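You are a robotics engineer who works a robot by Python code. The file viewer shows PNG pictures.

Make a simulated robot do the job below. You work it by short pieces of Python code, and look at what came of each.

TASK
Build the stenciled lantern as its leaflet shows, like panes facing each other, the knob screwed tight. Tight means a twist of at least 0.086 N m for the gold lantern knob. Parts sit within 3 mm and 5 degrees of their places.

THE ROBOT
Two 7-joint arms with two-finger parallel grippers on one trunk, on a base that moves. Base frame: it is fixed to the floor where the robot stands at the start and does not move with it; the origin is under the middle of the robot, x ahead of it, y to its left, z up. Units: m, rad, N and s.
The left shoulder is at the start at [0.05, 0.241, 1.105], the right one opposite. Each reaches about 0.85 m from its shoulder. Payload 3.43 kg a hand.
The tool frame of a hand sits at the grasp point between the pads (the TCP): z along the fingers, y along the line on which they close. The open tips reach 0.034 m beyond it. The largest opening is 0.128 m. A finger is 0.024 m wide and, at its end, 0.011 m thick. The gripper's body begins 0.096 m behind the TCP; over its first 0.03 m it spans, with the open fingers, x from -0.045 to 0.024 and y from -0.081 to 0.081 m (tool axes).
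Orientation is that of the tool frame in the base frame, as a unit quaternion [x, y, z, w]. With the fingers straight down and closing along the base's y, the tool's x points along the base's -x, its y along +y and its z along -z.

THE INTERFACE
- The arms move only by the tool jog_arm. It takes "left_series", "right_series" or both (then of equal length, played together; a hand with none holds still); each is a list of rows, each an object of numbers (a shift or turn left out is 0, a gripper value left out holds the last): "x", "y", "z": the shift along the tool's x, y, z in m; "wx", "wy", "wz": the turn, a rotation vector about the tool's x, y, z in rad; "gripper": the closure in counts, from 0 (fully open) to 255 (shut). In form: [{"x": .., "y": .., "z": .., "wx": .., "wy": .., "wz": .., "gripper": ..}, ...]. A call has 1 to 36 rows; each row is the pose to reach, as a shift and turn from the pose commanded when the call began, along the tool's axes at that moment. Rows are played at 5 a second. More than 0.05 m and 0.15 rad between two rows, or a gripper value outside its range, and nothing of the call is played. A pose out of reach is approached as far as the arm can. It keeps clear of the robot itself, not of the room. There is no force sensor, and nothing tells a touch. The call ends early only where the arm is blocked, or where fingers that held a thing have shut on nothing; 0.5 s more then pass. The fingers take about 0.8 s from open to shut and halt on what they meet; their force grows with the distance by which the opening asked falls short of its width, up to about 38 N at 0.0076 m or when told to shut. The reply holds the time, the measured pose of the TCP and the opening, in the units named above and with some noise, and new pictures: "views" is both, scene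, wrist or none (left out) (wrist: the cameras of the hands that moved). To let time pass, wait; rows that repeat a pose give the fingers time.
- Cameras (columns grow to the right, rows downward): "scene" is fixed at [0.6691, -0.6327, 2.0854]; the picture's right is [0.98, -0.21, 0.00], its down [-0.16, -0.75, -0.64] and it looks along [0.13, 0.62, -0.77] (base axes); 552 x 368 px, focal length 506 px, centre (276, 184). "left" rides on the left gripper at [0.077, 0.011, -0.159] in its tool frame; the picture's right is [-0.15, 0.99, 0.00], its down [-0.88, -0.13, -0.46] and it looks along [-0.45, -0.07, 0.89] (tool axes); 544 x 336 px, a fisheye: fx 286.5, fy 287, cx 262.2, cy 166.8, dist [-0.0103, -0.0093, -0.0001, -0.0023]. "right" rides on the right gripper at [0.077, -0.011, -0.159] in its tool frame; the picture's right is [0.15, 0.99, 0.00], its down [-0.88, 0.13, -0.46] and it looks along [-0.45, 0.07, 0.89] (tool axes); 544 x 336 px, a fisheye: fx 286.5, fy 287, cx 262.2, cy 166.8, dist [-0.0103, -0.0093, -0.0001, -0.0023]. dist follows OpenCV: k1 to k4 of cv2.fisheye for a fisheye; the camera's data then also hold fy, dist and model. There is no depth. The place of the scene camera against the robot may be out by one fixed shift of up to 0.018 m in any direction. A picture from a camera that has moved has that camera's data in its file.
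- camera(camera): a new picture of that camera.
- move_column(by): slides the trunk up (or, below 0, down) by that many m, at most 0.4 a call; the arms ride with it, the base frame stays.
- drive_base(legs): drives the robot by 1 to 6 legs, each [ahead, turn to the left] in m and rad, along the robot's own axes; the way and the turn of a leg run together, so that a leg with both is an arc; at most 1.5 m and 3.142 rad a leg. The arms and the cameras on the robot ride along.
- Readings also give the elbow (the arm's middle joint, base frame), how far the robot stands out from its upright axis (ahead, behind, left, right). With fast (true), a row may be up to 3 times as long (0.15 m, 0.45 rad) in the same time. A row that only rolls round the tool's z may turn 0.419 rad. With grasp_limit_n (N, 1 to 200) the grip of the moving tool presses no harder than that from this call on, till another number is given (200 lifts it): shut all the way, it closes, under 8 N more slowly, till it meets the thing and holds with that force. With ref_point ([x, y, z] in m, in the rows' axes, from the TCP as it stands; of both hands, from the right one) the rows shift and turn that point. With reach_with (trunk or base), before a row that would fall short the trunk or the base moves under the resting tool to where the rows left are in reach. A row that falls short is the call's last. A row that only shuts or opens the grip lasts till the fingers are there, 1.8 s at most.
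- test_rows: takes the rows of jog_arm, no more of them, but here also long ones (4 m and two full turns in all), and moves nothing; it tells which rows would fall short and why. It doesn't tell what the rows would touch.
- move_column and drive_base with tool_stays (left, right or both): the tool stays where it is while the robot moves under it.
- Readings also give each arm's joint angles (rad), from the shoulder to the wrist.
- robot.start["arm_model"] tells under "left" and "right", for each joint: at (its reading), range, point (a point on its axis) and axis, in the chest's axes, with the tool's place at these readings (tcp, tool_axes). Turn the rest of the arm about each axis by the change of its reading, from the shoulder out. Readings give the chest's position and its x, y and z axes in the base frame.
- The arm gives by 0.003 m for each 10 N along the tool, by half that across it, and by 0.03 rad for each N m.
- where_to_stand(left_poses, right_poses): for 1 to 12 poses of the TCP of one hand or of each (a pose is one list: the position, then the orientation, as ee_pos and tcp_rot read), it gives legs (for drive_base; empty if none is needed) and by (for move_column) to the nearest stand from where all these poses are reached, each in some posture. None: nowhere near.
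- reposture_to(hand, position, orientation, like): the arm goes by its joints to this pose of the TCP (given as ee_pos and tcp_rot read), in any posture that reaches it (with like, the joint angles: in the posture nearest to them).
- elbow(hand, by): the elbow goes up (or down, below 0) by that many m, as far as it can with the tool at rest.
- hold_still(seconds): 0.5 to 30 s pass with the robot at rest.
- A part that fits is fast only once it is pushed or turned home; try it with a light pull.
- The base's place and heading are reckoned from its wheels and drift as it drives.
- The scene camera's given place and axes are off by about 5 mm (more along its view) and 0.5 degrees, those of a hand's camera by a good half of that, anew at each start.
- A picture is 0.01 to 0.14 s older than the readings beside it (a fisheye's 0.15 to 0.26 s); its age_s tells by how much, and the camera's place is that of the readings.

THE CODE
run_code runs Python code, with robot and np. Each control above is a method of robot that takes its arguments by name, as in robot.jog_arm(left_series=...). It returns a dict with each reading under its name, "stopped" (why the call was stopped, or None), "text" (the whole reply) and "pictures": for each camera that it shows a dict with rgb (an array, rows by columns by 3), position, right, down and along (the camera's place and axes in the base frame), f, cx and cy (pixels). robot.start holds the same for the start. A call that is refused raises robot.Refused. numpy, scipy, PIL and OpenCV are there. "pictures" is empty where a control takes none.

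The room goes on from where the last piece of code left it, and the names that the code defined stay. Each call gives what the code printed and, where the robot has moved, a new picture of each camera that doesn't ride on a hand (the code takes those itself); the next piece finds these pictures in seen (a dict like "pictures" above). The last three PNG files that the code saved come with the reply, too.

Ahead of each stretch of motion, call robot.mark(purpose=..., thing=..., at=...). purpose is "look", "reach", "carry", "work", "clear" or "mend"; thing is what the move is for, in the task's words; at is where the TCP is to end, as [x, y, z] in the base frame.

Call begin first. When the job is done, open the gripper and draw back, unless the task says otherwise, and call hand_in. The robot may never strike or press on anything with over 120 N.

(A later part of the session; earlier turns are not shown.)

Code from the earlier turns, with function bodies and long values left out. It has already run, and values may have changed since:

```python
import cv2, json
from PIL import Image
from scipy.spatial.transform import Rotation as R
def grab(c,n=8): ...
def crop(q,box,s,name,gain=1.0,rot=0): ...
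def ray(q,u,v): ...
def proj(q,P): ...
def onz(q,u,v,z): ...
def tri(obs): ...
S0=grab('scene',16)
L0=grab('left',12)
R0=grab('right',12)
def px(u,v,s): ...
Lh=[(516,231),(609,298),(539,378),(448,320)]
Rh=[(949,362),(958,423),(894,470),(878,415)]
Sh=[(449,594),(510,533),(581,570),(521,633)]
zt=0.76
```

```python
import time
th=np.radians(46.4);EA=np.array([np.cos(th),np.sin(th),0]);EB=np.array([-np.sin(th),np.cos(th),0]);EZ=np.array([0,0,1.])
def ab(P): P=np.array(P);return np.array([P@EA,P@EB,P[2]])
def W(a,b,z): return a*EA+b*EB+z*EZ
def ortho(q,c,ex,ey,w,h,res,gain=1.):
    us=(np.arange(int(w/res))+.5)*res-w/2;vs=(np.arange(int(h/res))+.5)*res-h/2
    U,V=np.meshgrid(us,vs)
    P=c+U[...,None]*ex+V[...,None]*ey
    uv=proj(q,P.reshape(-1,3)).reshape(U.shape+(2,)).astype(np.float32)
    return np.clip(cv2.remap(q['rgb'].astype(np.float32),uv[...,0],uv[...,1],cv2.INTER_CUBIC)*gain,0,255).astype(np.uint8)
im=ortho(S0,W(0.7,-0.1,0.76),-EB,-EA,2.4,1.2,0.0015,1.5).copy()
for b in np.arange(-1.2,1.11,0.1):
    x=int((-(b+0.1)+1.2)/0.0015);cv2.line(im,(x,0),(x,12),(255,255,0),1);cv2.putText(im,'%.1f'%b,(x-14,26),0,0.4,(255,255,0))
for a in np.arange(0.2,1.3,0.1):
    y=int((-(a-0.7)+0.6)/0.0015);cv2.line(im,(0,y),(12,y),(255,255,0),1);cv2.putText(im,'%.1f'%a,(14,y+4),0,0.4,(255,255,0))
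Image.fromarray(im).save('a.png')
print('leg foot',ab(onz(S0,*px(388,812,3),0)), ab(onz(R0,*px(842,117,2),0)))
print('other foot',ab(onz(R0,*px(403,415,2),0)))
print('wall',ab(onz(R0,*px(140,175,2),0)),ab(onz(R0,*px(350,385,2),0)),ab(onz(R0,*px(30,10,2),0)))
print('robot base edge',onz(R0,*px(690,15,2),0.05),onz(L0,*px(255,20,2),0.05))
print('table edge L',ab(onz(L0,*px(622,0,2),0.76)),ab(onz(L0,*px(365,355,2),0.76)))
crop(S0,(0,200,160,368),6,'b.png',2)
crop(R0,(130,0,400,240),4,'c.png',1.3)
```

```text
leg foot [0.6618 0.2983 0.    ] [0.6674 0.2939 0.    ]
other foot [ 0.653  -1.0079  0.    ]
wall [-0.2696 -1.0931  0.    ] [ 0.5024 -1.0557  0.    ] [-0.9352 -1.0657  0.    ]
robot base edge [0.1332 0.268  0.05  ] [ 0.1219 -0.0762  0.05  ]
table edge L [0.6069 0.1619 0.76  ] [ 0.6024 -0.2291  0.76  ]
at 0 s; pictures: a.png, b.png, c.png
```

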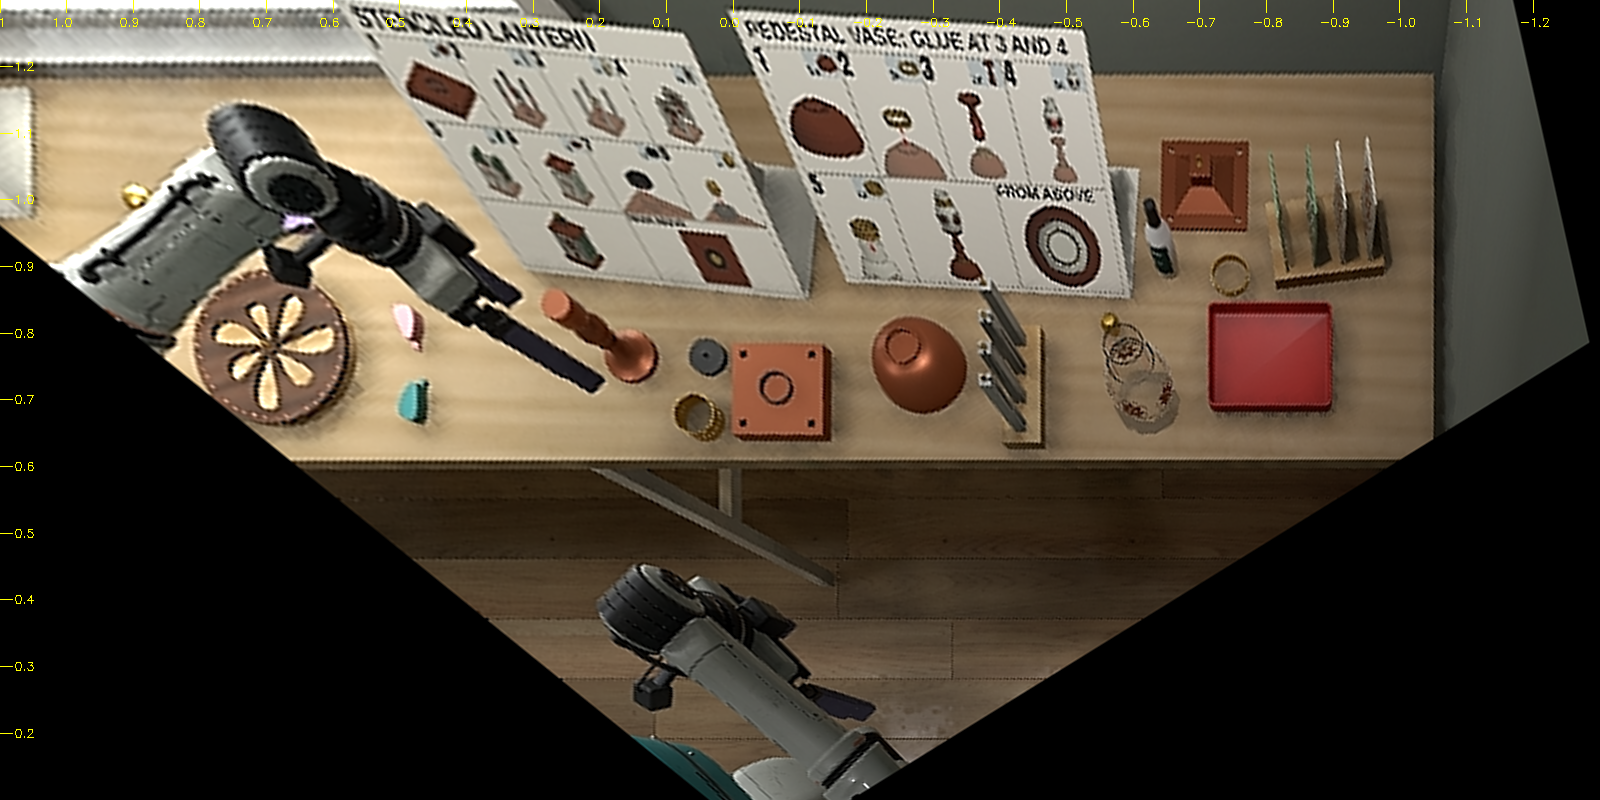

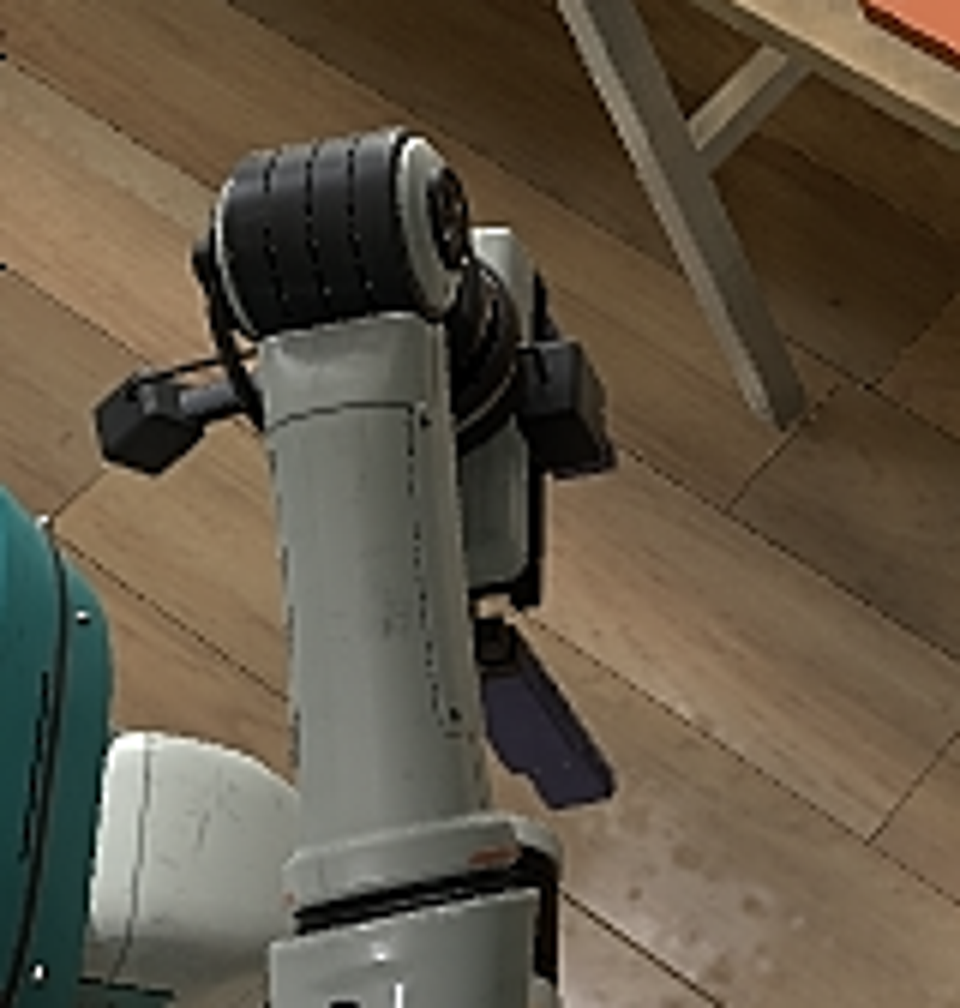

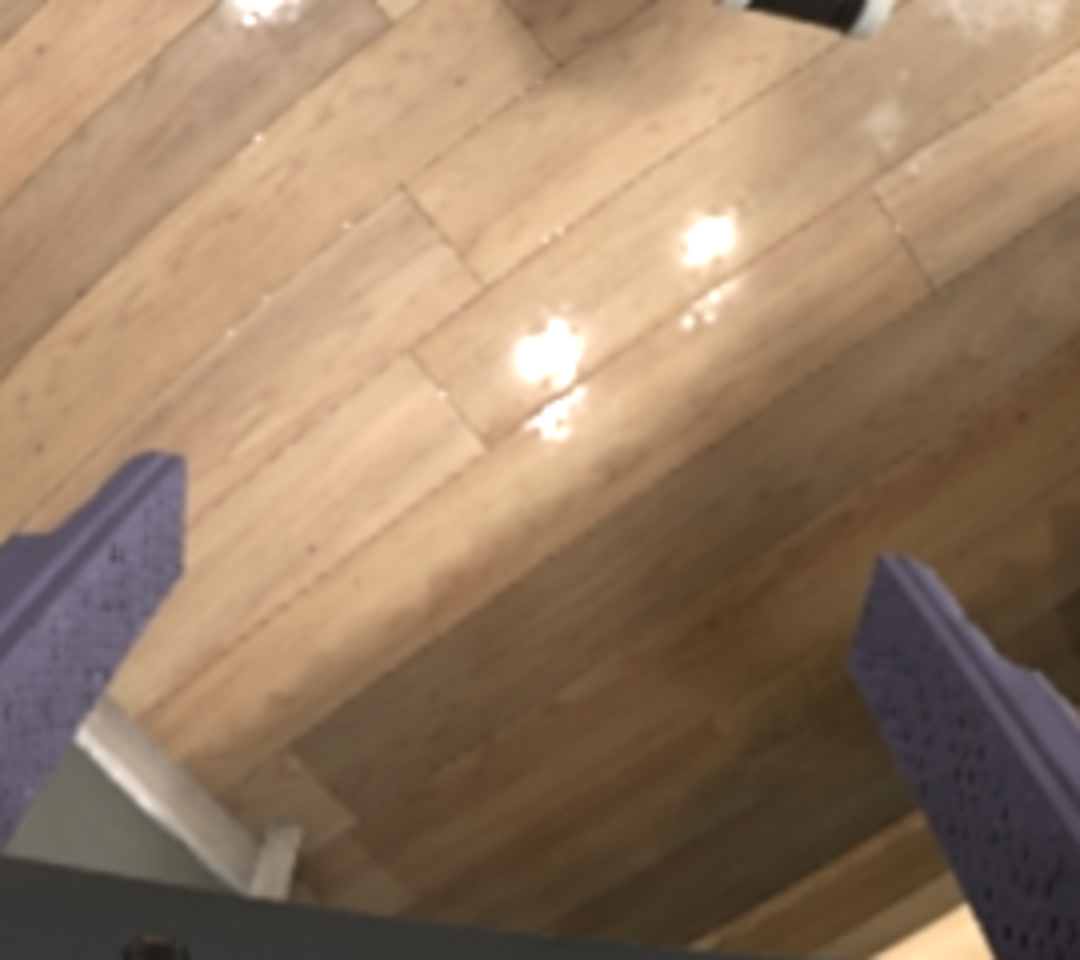

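```python
im=ortho(L0,W(0.85,0.2,0.76),-EB,-EA,1.4,0.7,0.001,1.1).copy()
Image.fromarray(im).save('a.png')
print(ab(onz(L0,*px(604,455,2),0.76)))
print(onz(S0,19,312,1.15))
crop(S0,(170,70,235,130),16,'b.png',1.4)
crop(S0,(185,90,265,190),11,'c.png',1.6)
AM=robot.start['arm_model']
def fk(side,q,allpts=False):
    m=AM[side];T=np.eye(4);pts=[];axs=[]
    for i in range(7):
        p=np.array(m['point'][i]);a=np.array(m['axis'][i]);a=a/np.linalg.norm(a)
        pts.append(T[:3,:3]@p+T[:3,3]);axs.append(T[:3,:3]@a)
        Rm=cv2.Rodrigues(a*(q[i]-m['at'][i]))[0];Ti=np.eye(4);Ti[:3,:3]=Rm;Ti[:3,3]=p-Rm@p
        T=T@Ti
    P=T[:3,:3]@np.array(m['tcp'])+T[:3,3];Rt=T[:3,:3]@np.array(m['tool_axes']).T
    return (P,Rt,np.array(pts),np.array(axs)) if allpts else (P,Rt)
print(fk('right',np.zeros(7),True))
print(fk('left',np.zeros(7),True))
```

```text
[ 0.8652 -0.1905  0.76  ]
[ 0.2607 -0.0926  1.15  ]
(array([ 0.0502, -0.2412, -0.846 ]), array([[-1.    ,  0.0002,  0.0001],
       [ 0.0002,  1.    ,  0.0001],
       [-0.0001,  0.0001, -1.    ]]), array([[ 0.05  , -0.1767,  0.    ],
       [ 0.05  , -0.2411,  0.    ],
       [ 0.05  , -0.2412, -0.093 ],
       [ 0.07  , -0.2411, -0.31  ],
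       [ 0.05  , -0.2411, -0.406 ],
       [ 0.0501, -0.2411, -0.61  ],
       [ 0.0501, -0.2411, -0.665 ]]), array([[ 0.    , -1.    ,  0.    ],
       [-1.    ,  0.    , -0.    ],
       [ 0.    ,  0.0001, -1.    ],
       [-0.0001, -1.    , -0.0001],
       [ 0.0001,  0.0001, -1.    ],
       [-0.0001, -1.    , -0.0001],
       [ 0.0001,  0.0001, -1.    ]]))
(array([ 0.05  ,  0.2413, -0.8459]), array([[-1.    ,  0.0002,  0.0002],
       [ 0.0002,  1.    ,  0.0002],
       [-0.0002,  0.0002, -1.    ]]), array([[ 0.05  ,  0.1768,  0.    ],
       [ 0.05  ,  0.2412,  0.    ],
       [ 0.05  ,  0.2412, -0.0929],
       [ 0.07  ,  0.2413, -0.3099],
       [ 0.05  ,  0.2413, -0.4059],
       [ 0.05  ,  0.2413, -0.6099],
       [ 0.0501,  0.2413, -0.6649]]), array([[ 0.    , -1.    ,  0.    ],
       [ 1.    ,  0.    , -0.    ],
       [ 0.0001, -0.0001,  1.    ],
       [-0.0001, -1.    , -0.0001],
       [-0.0001, -0.0001,  1.    ],
       [-0.0001, -1.    , -0.0001],
       [-0.0002, -0.0002,  1.    ]]))
at 0 s; pictures: a.png, b.png, c.png
```

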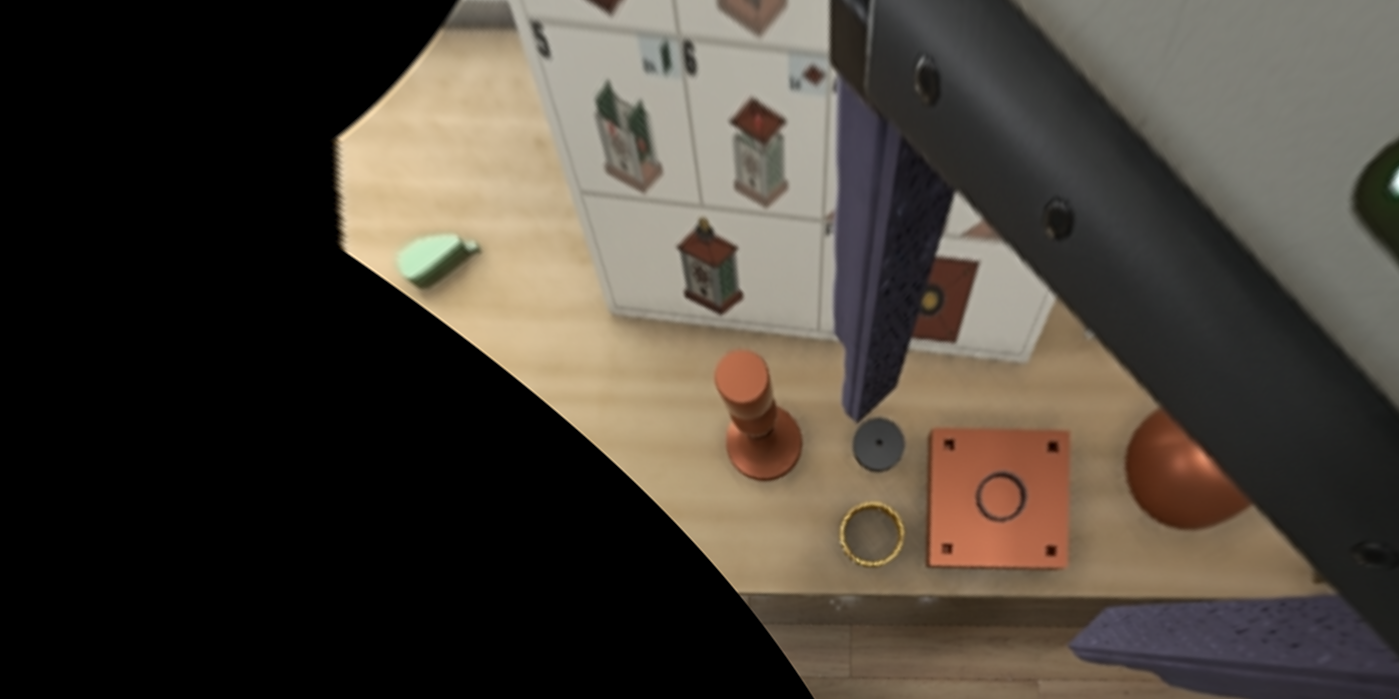

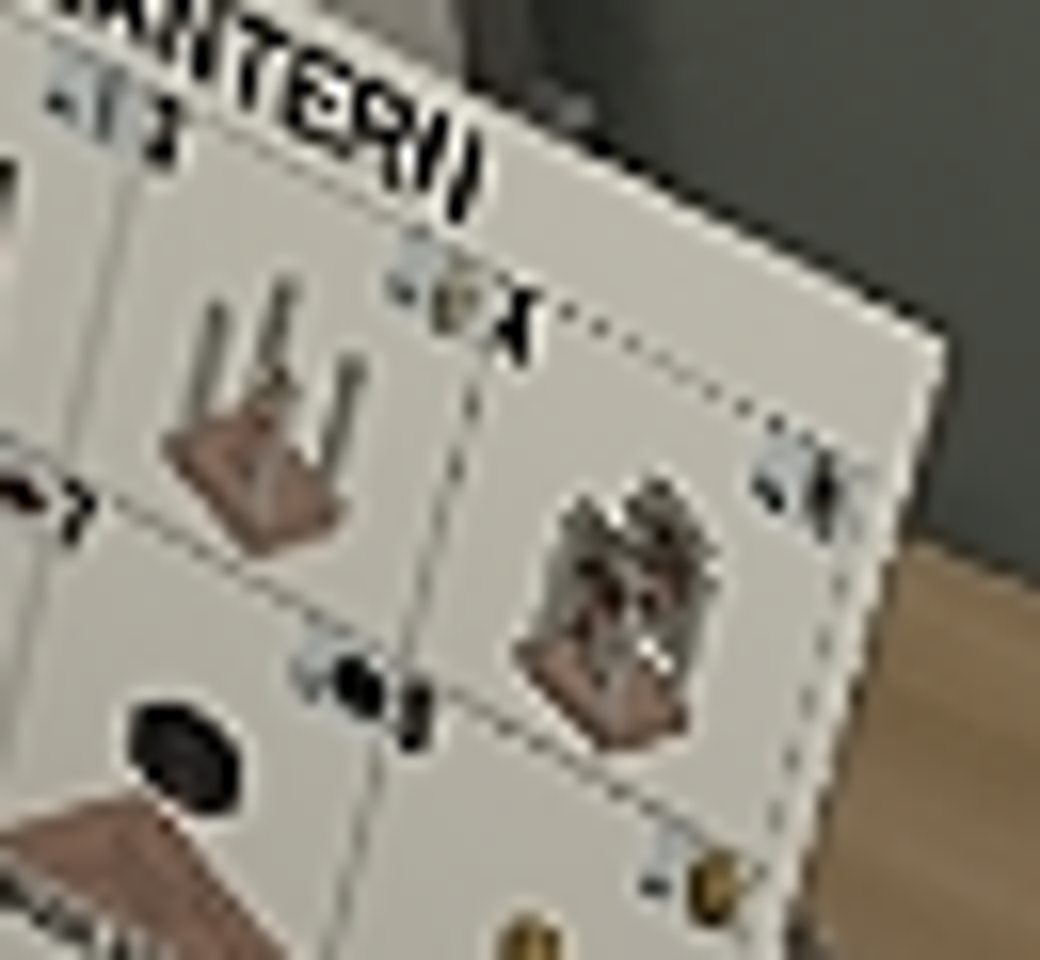

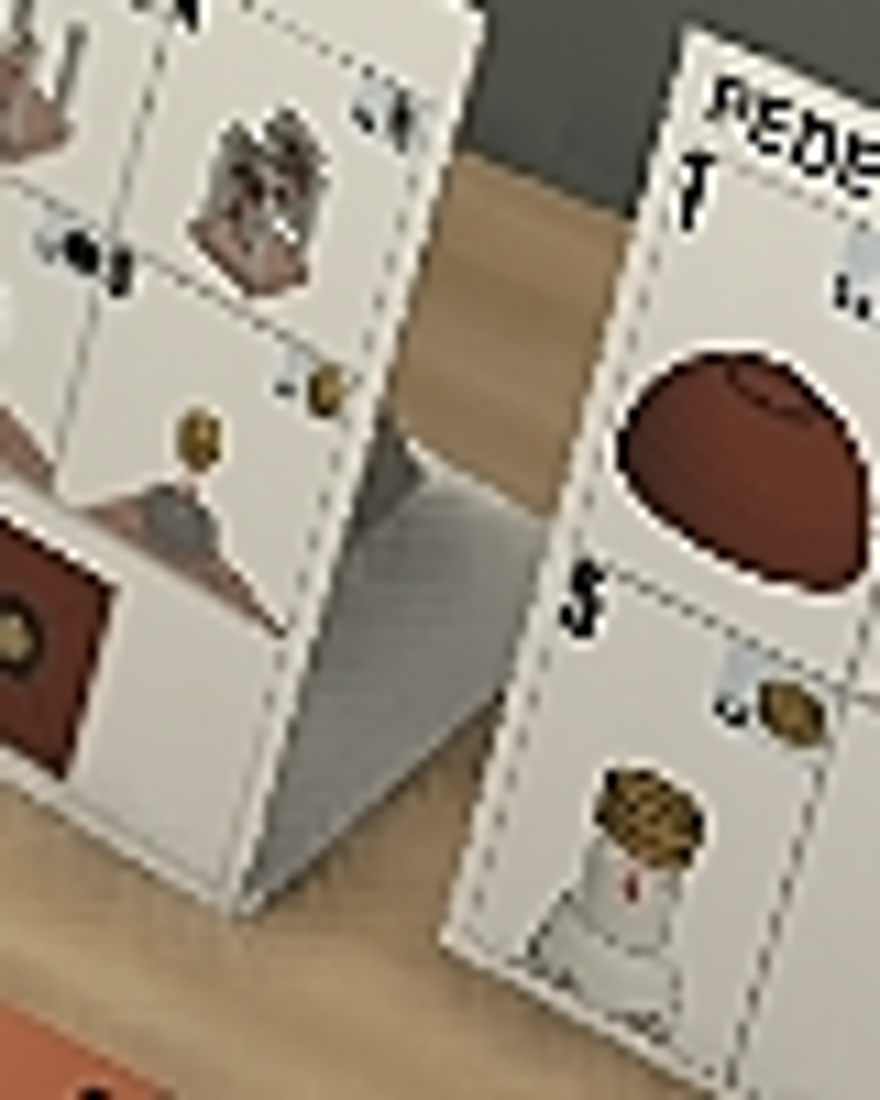

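```python
robot.mark(purpose="reach",thing="lantern posts",at=[0.372,-0.025,1.13])
r=robot.move_column(by=0.095)
print(r['text'])
S1=grab('scene',12);L1=grab('left',12);R1=grab('right',12)
crop(S1,(0,0,200,170),6,'a.png',1.3)
crop(L1,(0,0,544,336),2.5,'b.png',1.1)
crop(R1,(0,0,544,336),2.5,'c.png',1.0)
```

```text
t: 1.7
left_ee_pos: [0.4198, 0.4562, 1.1617]
left_tcp_rot: [-0.001, 1.0, 0.0, 0.0]
left_grip_width: 0.1279
left_joint angles: [-0.349, 2.128, 0.49, 1.513, 2.087, -1.674, 0.204]
left_elbow: [0.1236, 0.497, 1.3573]
right_ee_pos: [0.3718, -0.024, 1.1299]
right_tcp_rot: [0.0, 1.0, 0.0, 0.0]
right_grip_width: 0.1279
right_joint angles: [1.669, 0.237, -1.143, 1.752, -1.382, 1.993, -1.566]
right_elbow: [0.3542, -0.2971, 1.2404]
trunk travel left (down, up): [-0.371, 0.03]
robot x, y, heading: [0.003, 0.0023, 0.0]
stands out: [0.465, 0.28, 0.566, 0.357]
chest position: [-0.0006, -0.0006, 1.2015]
chest axes: [[1.0, 0.0, -0.0002], [0.0, 1.0, -0.0001], [0.0002, 0.0001, 1.0]]
at 2 s; pictures: scene, a.png, b.png, c.png
```

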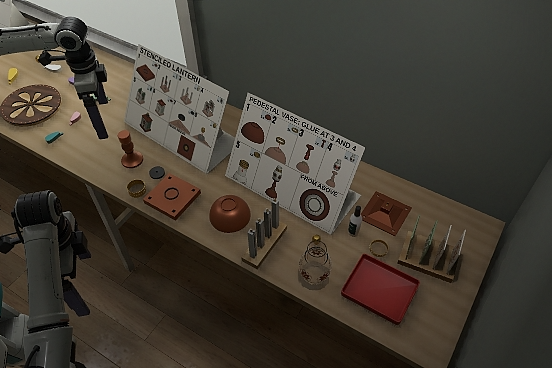

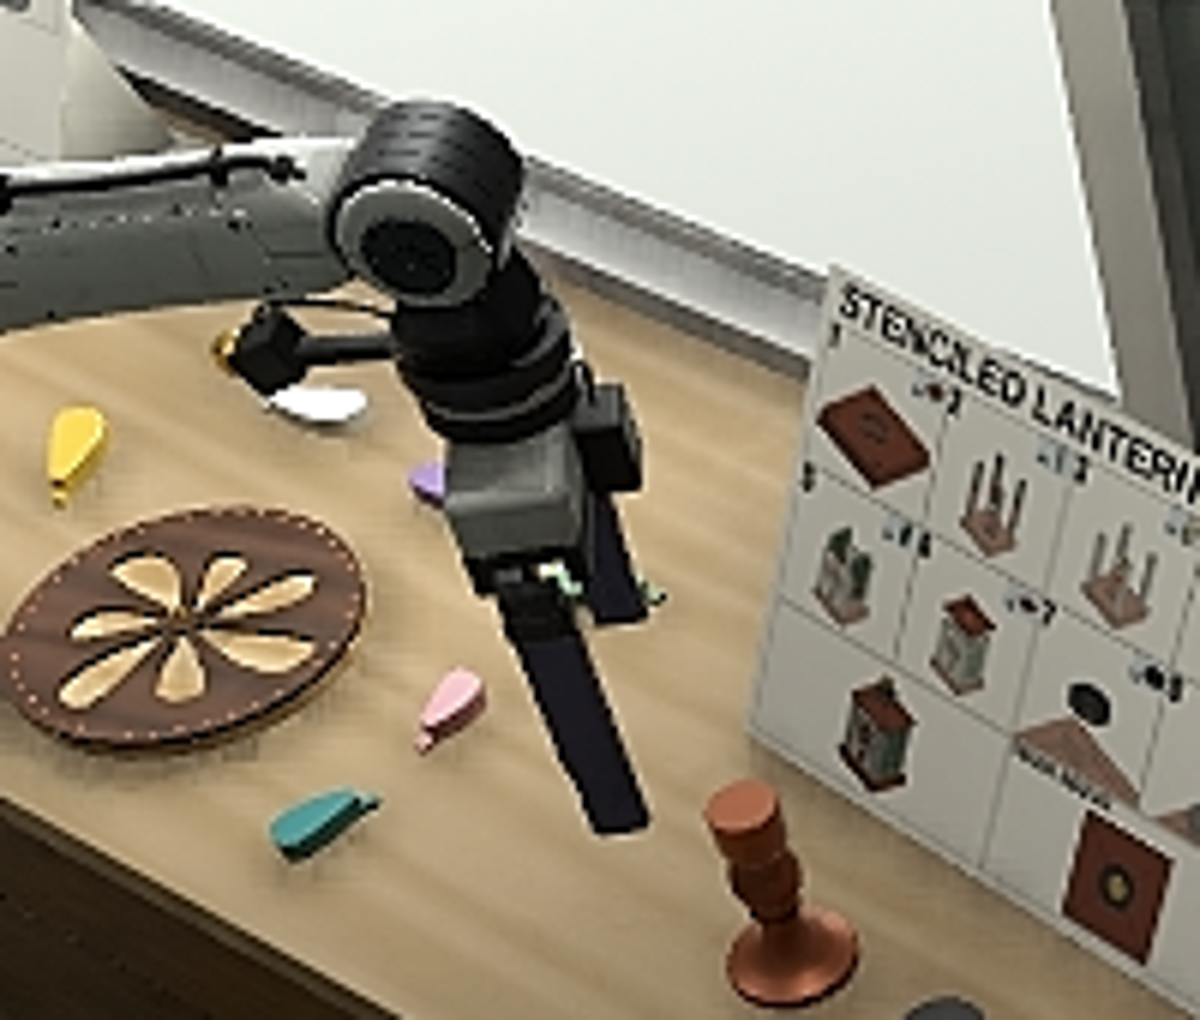

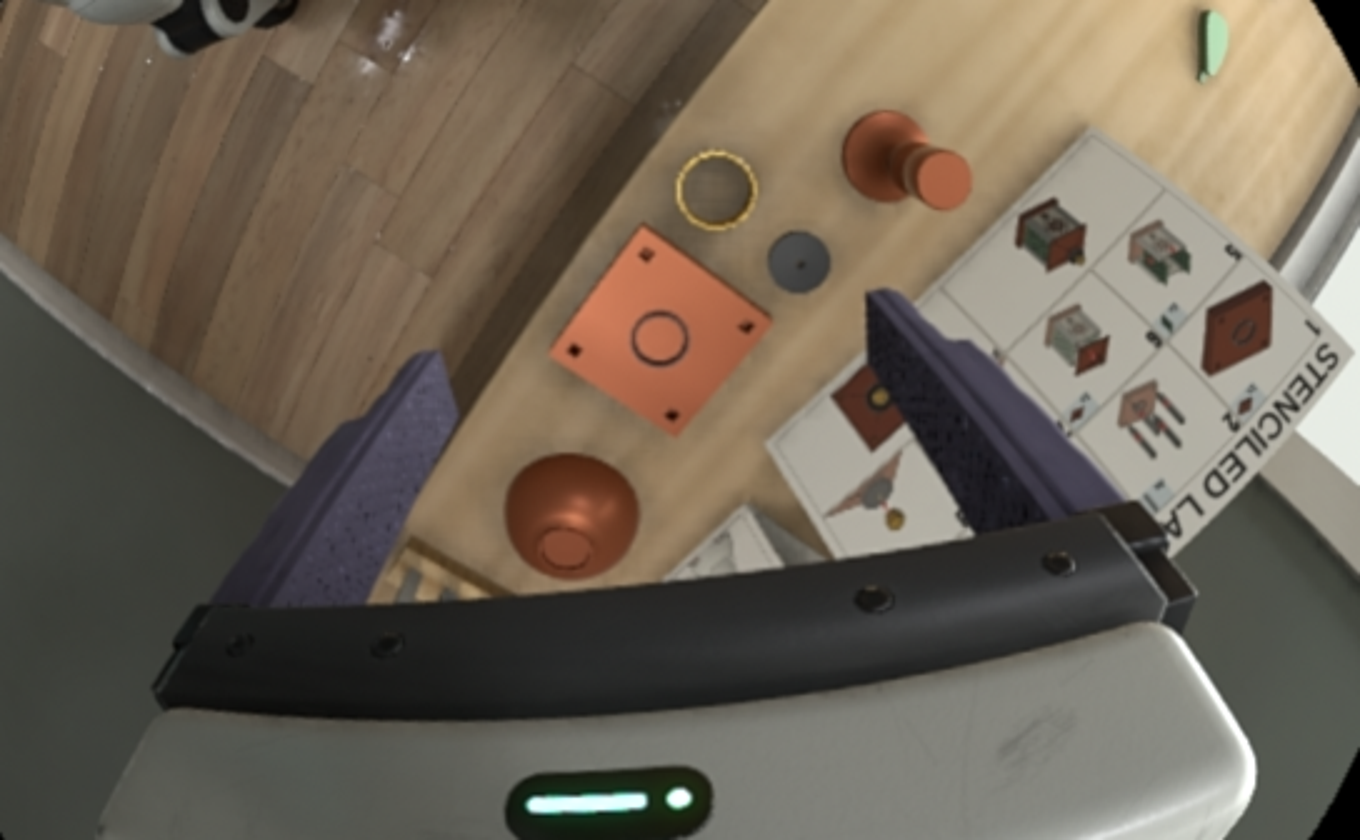

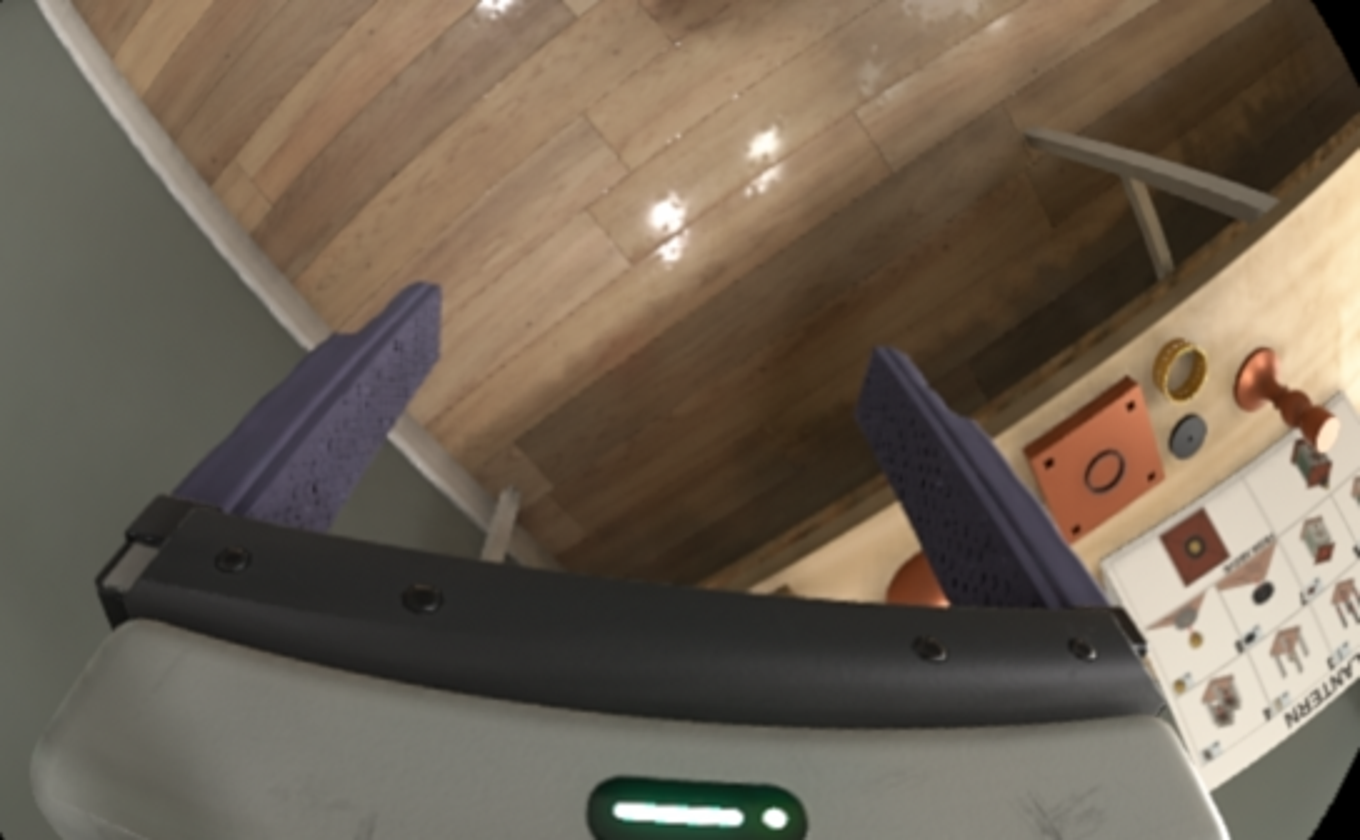

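```python
P,e=tri([(L1,*px(1354,351,2.5)),(S0,*px(415,132,3))]);print('leaf top left',ab(P),e)
P,e=tri([(L1,*px(1090,127,2.5)),(S0,*px(374,365,3)),(R1,*px(1338,392,2.5))]);print('leaf bot left',ab(P),e)
P,e=tri([(L1,*px(765,442,2.5)),(S0,*px(621,520,3)),(R1,*px(1100,563,2.5))]);print('leaf bot right',ab(P),e)
P,e=tri([(L1,*px(765,442,2.5)),(R1,*px(1100,563,2.5))]);print('leaf bot right',ab(P),e)
P,e=tri([(L1,*px(943,180,2.5)),(S0,*px(371,404,3)),(R1,*px(1327,434,2.5))]);print('stem top',ab(P),e)
for z in [1.0,1.03,1.06,1.09]:
    print(z,[ab(onz(S0,*px(*p,3),z)) for p in [(415,132),(688,272),(743,277),(1097,438)]])
print([ab(onz(S0,*px(*p,3),0.77)) for p in [(374,365),(621,520),(676,528),(993,703)]])
def sp(u,v,box,s): return (box[0]+(u+.5)/s-.5,box[1]+(v+.5)/s-.5)
for top,bot in [((215,497),(238,730)),((295,392),(313,632)),((378,292),(390,532)),((455,190),(460,438))]:
    B=onz(S0,*sp(*bot,(230,185),10),0.785);o,d=ray(S0,*sp(*top,(230,185),10))
    t=((B-o)[:2]@d[:2])/(d[:2]@d[:2]);print('post',ab(B),ab(o+t*d))
for top,bot,top2 in [((700,560),(640,760),(760,360)),((850,625),(765,803),(920,405)),((985,672),(890,850),(1047,450)),((1120,715),(1015,893),(1175,492))]:
    B=onz(S0,*sp(*bot,(335,175),9),0.785);o,d=ray(S0,*sp(*top,(335,175),9))
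    t=((B-o)[:2]@d[:2])/(d[:2]@d[:2]);T=o+t*d;print('pane',ab(B),ab(T),ab(onz(S0,*sp(*top2,(335,175),9),T[2])))
```

```text
leaf top left [1.0169 0.2676 1.0388] [0.009269262563502457, 0.009269262563502837]
leaf bot left [0.883  0.2873 0.7673] [0.003101332183986077, 0.011498696109078686, 0.008617985624823958]
leaf bot right [ 0.8386 -0.1229  0.7655] [0.004439359241156306, 0.009597426356416382, 0.006467127651715219]
leaf bot right [ 0.8384 -0.1254  0.7579] [0.0015843285616569521, 0.0015843285616567735]
stem top [0.753  0.1366 0.8924] [0.0025119511485810903, 0.00724731057016125, 0.005807975758605243]
1.0 [array([1.066 , 0.3248, 1.    ]), array([ 1.0271, -0.105 ,  1.    ]), array([ 1.0519, -0.161 ,  1.    ]), array([ 1.0337, -0.5956,  1.    ])]
1.03 [array([1.0366, 0.2904, 1.03  ]), array([ 0.9988, -0.1275,  1.03  ]), array([ 1.0229, -0.182 ,  1.03  ]), array([ 1.0052, -0.6045,  1.03  ])]
1.06 [array([1.0072, 0.256 , 1.06  ]), array([ 0.9705, -0.1501,  1.06  ]), array([ 0.9939, -0.203 ,  1.06  ]), array([ 0.9768, -0.6135,  1.06  ])]
1.09 [array([0.9779, 0.2215, 1.09  ]), array([ 0.9422, -0.1726,  1.09  ]), array([ 0.9649, -0.224 ,  1.09  ]), array([ 0.9483, -0.6225,  1.09  ])]
[array([0.8899, 0.2998, 0.77  ]), array([ 0.8461, -0.1185,  0.77  ]), array([ 0.8695, -0.1791,  0.77  ]), array([ 0.8473, -0.5991,  0.77  ])]
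post [ 0.6417 -0.4462  0.785 ] [ 0.6404 -0.4445  0.909 ]
post [ 0.6823 -0.4466  0.785 ] [ 0.681  -0.4448  0.9109]
post [ 0.7251 -0.4471  0.785 ] [ 0.7239 -0.4454  0.9094]
post [ 0.7661 -0.447   0.785 ] [ 0.7654 -0.4458  0.912 ]
pane [ 0.876  -0.8343  0.785 ] [ 0.8756 -0.83    0.9007] [ 0.9582 -0.8172  0.9007]
pane [ 0.8823 -0.8755  0.785 ] [ 0.8824 -0.8781  0.8939] [ 0.9739 -0.867   0.8939]
pane [ 0.8871 -0.9167  0.785 ] [ 0.8871 -0.9196  0.8951] [ 0.9773 -0.9076  0.8951]
pane [ 0.8933 -0.9567  0.785 ] [ 0.8931 -0.9598  0.8962] [ 0.9821 -0.9475  0.8962]
at 2 s; pictures: none, as the robot has not moved
```

```python
SA=dict(S0);SA['rgb']=(S0['rgb']*16+S1['rgb']*12)/28
def enh(q,box,s,name,lo=1,hi=99.5):
    a=q['rgb'][box[1]:box[3],box[0]:box[2]];l,h=np.percentile(a,[lo,hi])
    a=np.clip((a-l)/(h-l)*255,0,255).astype(np.uint8)
    Image.fromarray(a).resize((int(a.shape[1]*s),int(a.shape[0]*s)),Image.BICUBIC).save(name)
enh(SA,(285,215,345,300),14,'a.png')
enh(SA,(320,150,520,368),6,'b.png')
enh(SA,(90,120,290,270),7,'c.png')
for i in range(5):
    q=robot.camera(camera='left');print(q['pictures']['left']['position'],q['pictures']['left']['along'],list(q.keys()))
```

```text
[0.3451 0.4688 1.319 ] [ 0.4503 -0.0661 -0.8904] ['stopped', 'text', 'taken', 'pictures']
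[0.3451 0.4688 1.319 ] [ 0.4503 -0.0661 -0.8904] ['stopped', 'text', 'taken', 'pictures']
[0.3451 0.4688 1.319 ] [ 0.4503 -0.0661 -0.8904] ['stopped', 'text', 'taken', 'pictures']
[0.3451 0.4688 1.319 ] [ 0.4503 -0.0661 -0.8904] ['stopped', 'text', 'taken', 'pictures']
[0.3451 0.4688 1.319 ] [ 0.4503 -0.0661 -0.8904] ['stopped', 'text', 'taken', 'pictures']
at 2 s; pictures: a.png, b.png, c.png
```

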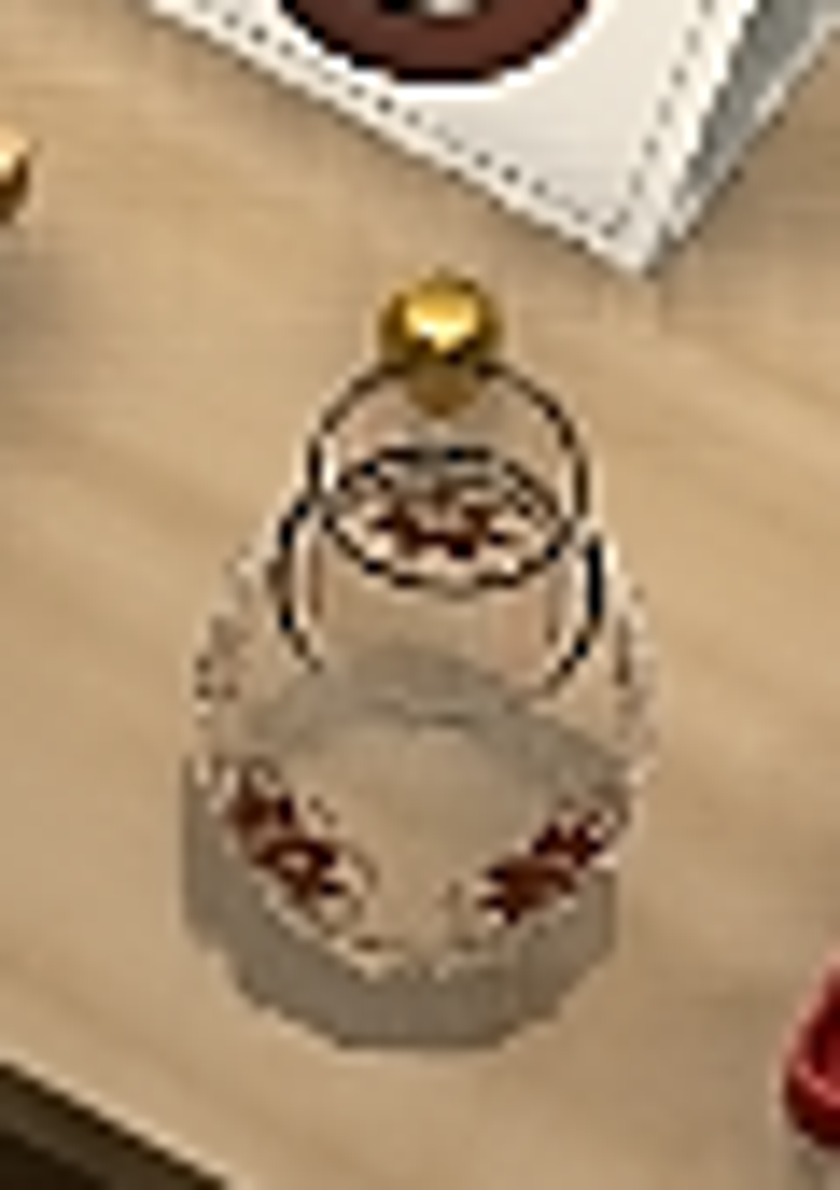

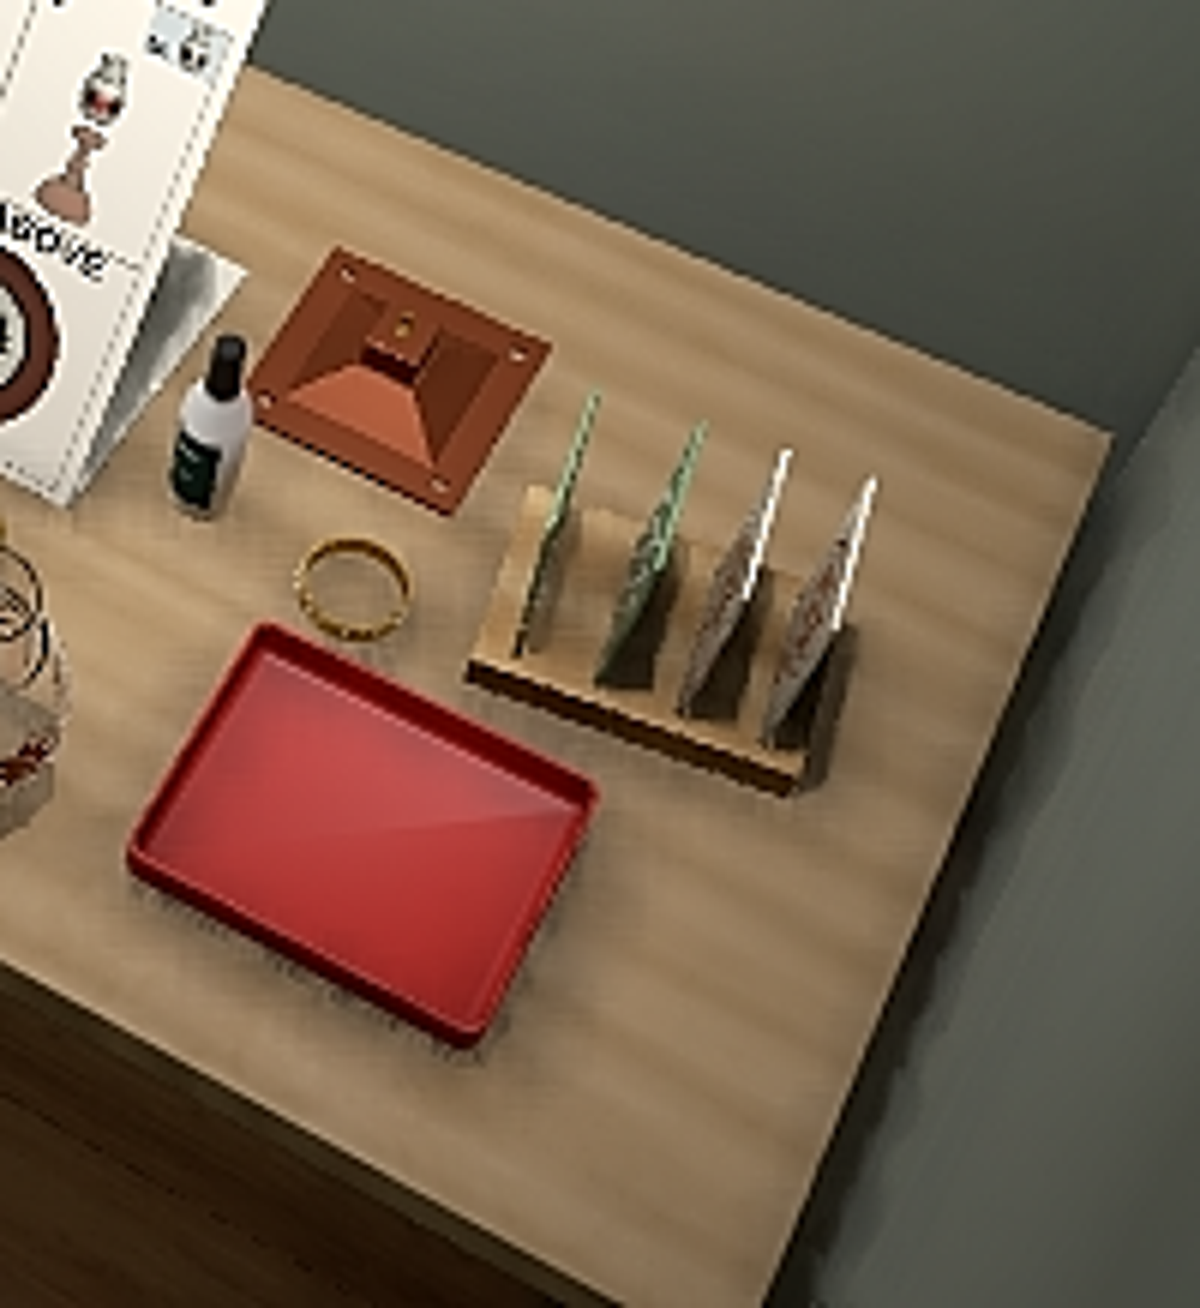

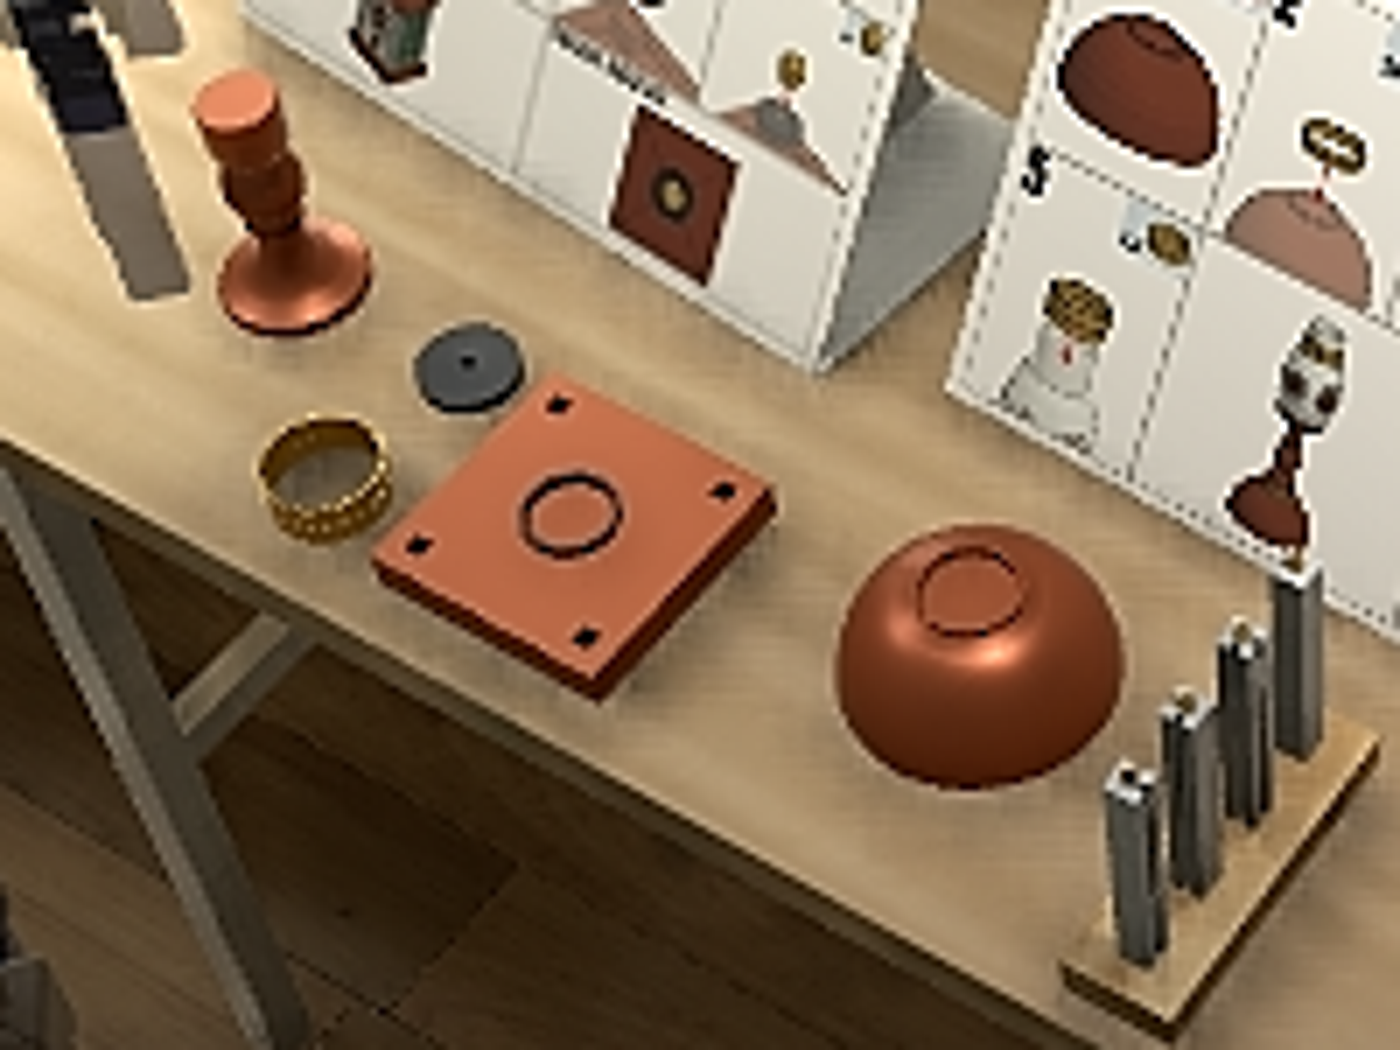

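```python
from scipy.optimize import least_squares
def Rz(a): return R.from_euler('z',a).as_matrix()
RD=np.diag([-1.,1,-1])
def Rdown(yaw): return Rz(yaw)@RD
def ik(side,P,Rt,q0=None,n=6,seed=0):
    rg=np.array(AM[side]['range']);mid=rg.mean(1);half=(rg[:,1]-rg[:,0])/2
    def f(q):
        p,r=fk(side,q)
        return np.r_[(p-P)*100,cv2.Rodrigues(r@Rt.T)[0].ravel()*30,0.15*np.exp(-(half-np.abs(q-mid))/0.3)]
    rs=np.random.RandomState(seed);best=None
    for i in range(n):
        qi=np.array(AM[side]['at'] if q0 is None else q0) if i==0 else mid+half*rs.uniform(-.7,.7,7)
        s=least_squares(f,np.clip(qi,rg[:,0]+1e-3,rg[:,1]-1e-3),bounds=(rg[:,0],rg[:,1]),max_nfev=40)
        if best is None or s.cost<best.cost: best=s
    q=best.x
    return q,np.linalg.norm(best.fun[:6])/100,(half-np.abs(q-mid)).min()
def ikw(side,stand,P,Rt,zc=1.2,**k):
    Rb=Rz(stand[2]);return ik(side,Rb.T@(P-np.array([stand[0],stand[1],zc])),Rb.T@Rt,**k)
t0=time.time()
for st in [(0.25,0,0),(0.24,-0.025,-0.2),(0.27,-0.1,0.0),(0.4,-0.1,0.5)]:
    print(st)
    for p in [(0.638,-0.455,0.9),(0.762,-0.455,0.9),(0.645,-0.04,0.9),(0.645,-0.14,1.03),(0.746,-0.04,0.9)]:
        q,e,m=ikw('left',st,W(*p),Rdown(th),n=1);print('  ',p,np.round(q,2),round(e,4),round(m,2))
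print(time.time()-t0)
qd=R.from_matrix(Rdown(th)).as_quat()
print(robot.where_to_stand(left_poses=[list(W(*p))+list(qd) for p in [(0.638,-0.455,0.9),(0.762,-0.455,0.9),(0.762,-0.455,1.0),(0.645,-0.04,0.9),(0.645,-0.14,0.9),(0.645,-0.14,1.0),(0.746,-0.04,0.9)]])['text'])
```

```text
(0.25, 0, 0)
   (0.638, -0.455, 0.9) [-1.15  2.57  0.84  1.71  1.88 -0.96  1.74] 0.0562 0.0
   (0.762, -0.455, 0.9) [-1.15  2.57  0.72  1.41  2.06 -0.95  1.37] 0.065 0.0
   (0.645, -0.04, 0.9) [-0.86  0.97  0.86  2.35  1.23 -1.77  1.1 ] 0.0 0.16
   (0.645, -0.14, 1.03) [ 0.22  1.92 -0.14  2.3   1.89 -1.42  1.45] 0.0 0.21
   (0.746, -0.04, 0.9) [-0.72  1.2   0.74  1.97  1.31 -1.66  0.95] 0.0 0.35
(0.24, -0.025, -0.2)
   (0.638, -0.455, 0.9) [-1.09  2.49  0.63  1.66  1.97 -0.95  1.71] 0.0 0.07
   (0.762, -0.455, 0.9) [-1.15  2.53  0.48  1.22  2.3  -0.99  1.19] 0.0001 0.0
   (0.645, -0.04, 0.9) [-0.98  0.62  1.16  2.31  1.19 -1.86  0.85] 0.0 0.15
   (0.645, -0.14, 1.03) [ 1.03  2.12 -0.96  2.33  1.87 -1.49  1.29] 0.0 0.18
   (0.746, -0.04, 0.9) [-0.89  0.87  1.1   1.94  1.2  -1.8   0.74] 0.0 0.21
(0.27, -0.1, 0.0)
   (0.638, -0.455, 0.9) [-1.14  2.55  0.7   1.6   1.98 -0.98  1.53] 0.0 0.01
   (0.762, -0.455, 0.9) [-1.15  2.57  0.54  1.24  2.25 -0.97  1.09] 0.0255 0.0
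   (0.645, -0.04, 0.9) [-0.89  0.88  1.04  2.09  1.22 -1.79  0.71] 0.0 0.21
   (0.645, -0.14, 1.03) [ 0.71  2.01 -0.72  2.14  1.87 -1.43  1.06] 0.0 0.38
   (0.746, -0.04, 0.9) [-0.71  1.15  0.85  1.67  1.26 -1.69  0.59] 0.0 0.31
(0.4, -0.1, 0.5)
   (0.638, -0.455, 0.9) [-1.15  2.57  0.96  1.99  1.75 -0.93  1.58] 0.0954 0.0
   (0.762, -0.455, 0.9) [-1.15  2.57  0.9   1.72  1.87 -0.91  1.27] 0.1168 0.0
   (0.645, -0.04, 0.9) [-0.51  1.4   0.39  2.08  1.38 -1.53  0.75] 0.0 0.43
   (0.645, -0.14, 1.03) [-0.39  1.99  0.43  2.14  1.91 -1.38  1.02] 0.0 0.37
   (0.746, -0.04, 0.9) [-0.76  2.07  0.24  1.67  1.93 -0.98  0.55] 0.0 0.39
0.6217837333679199
legs: [[0.0, -0.197], [0.3824, 0.0], [0.0, 0.197]]
by: 0.0
at 2 s; pictures: scene
```

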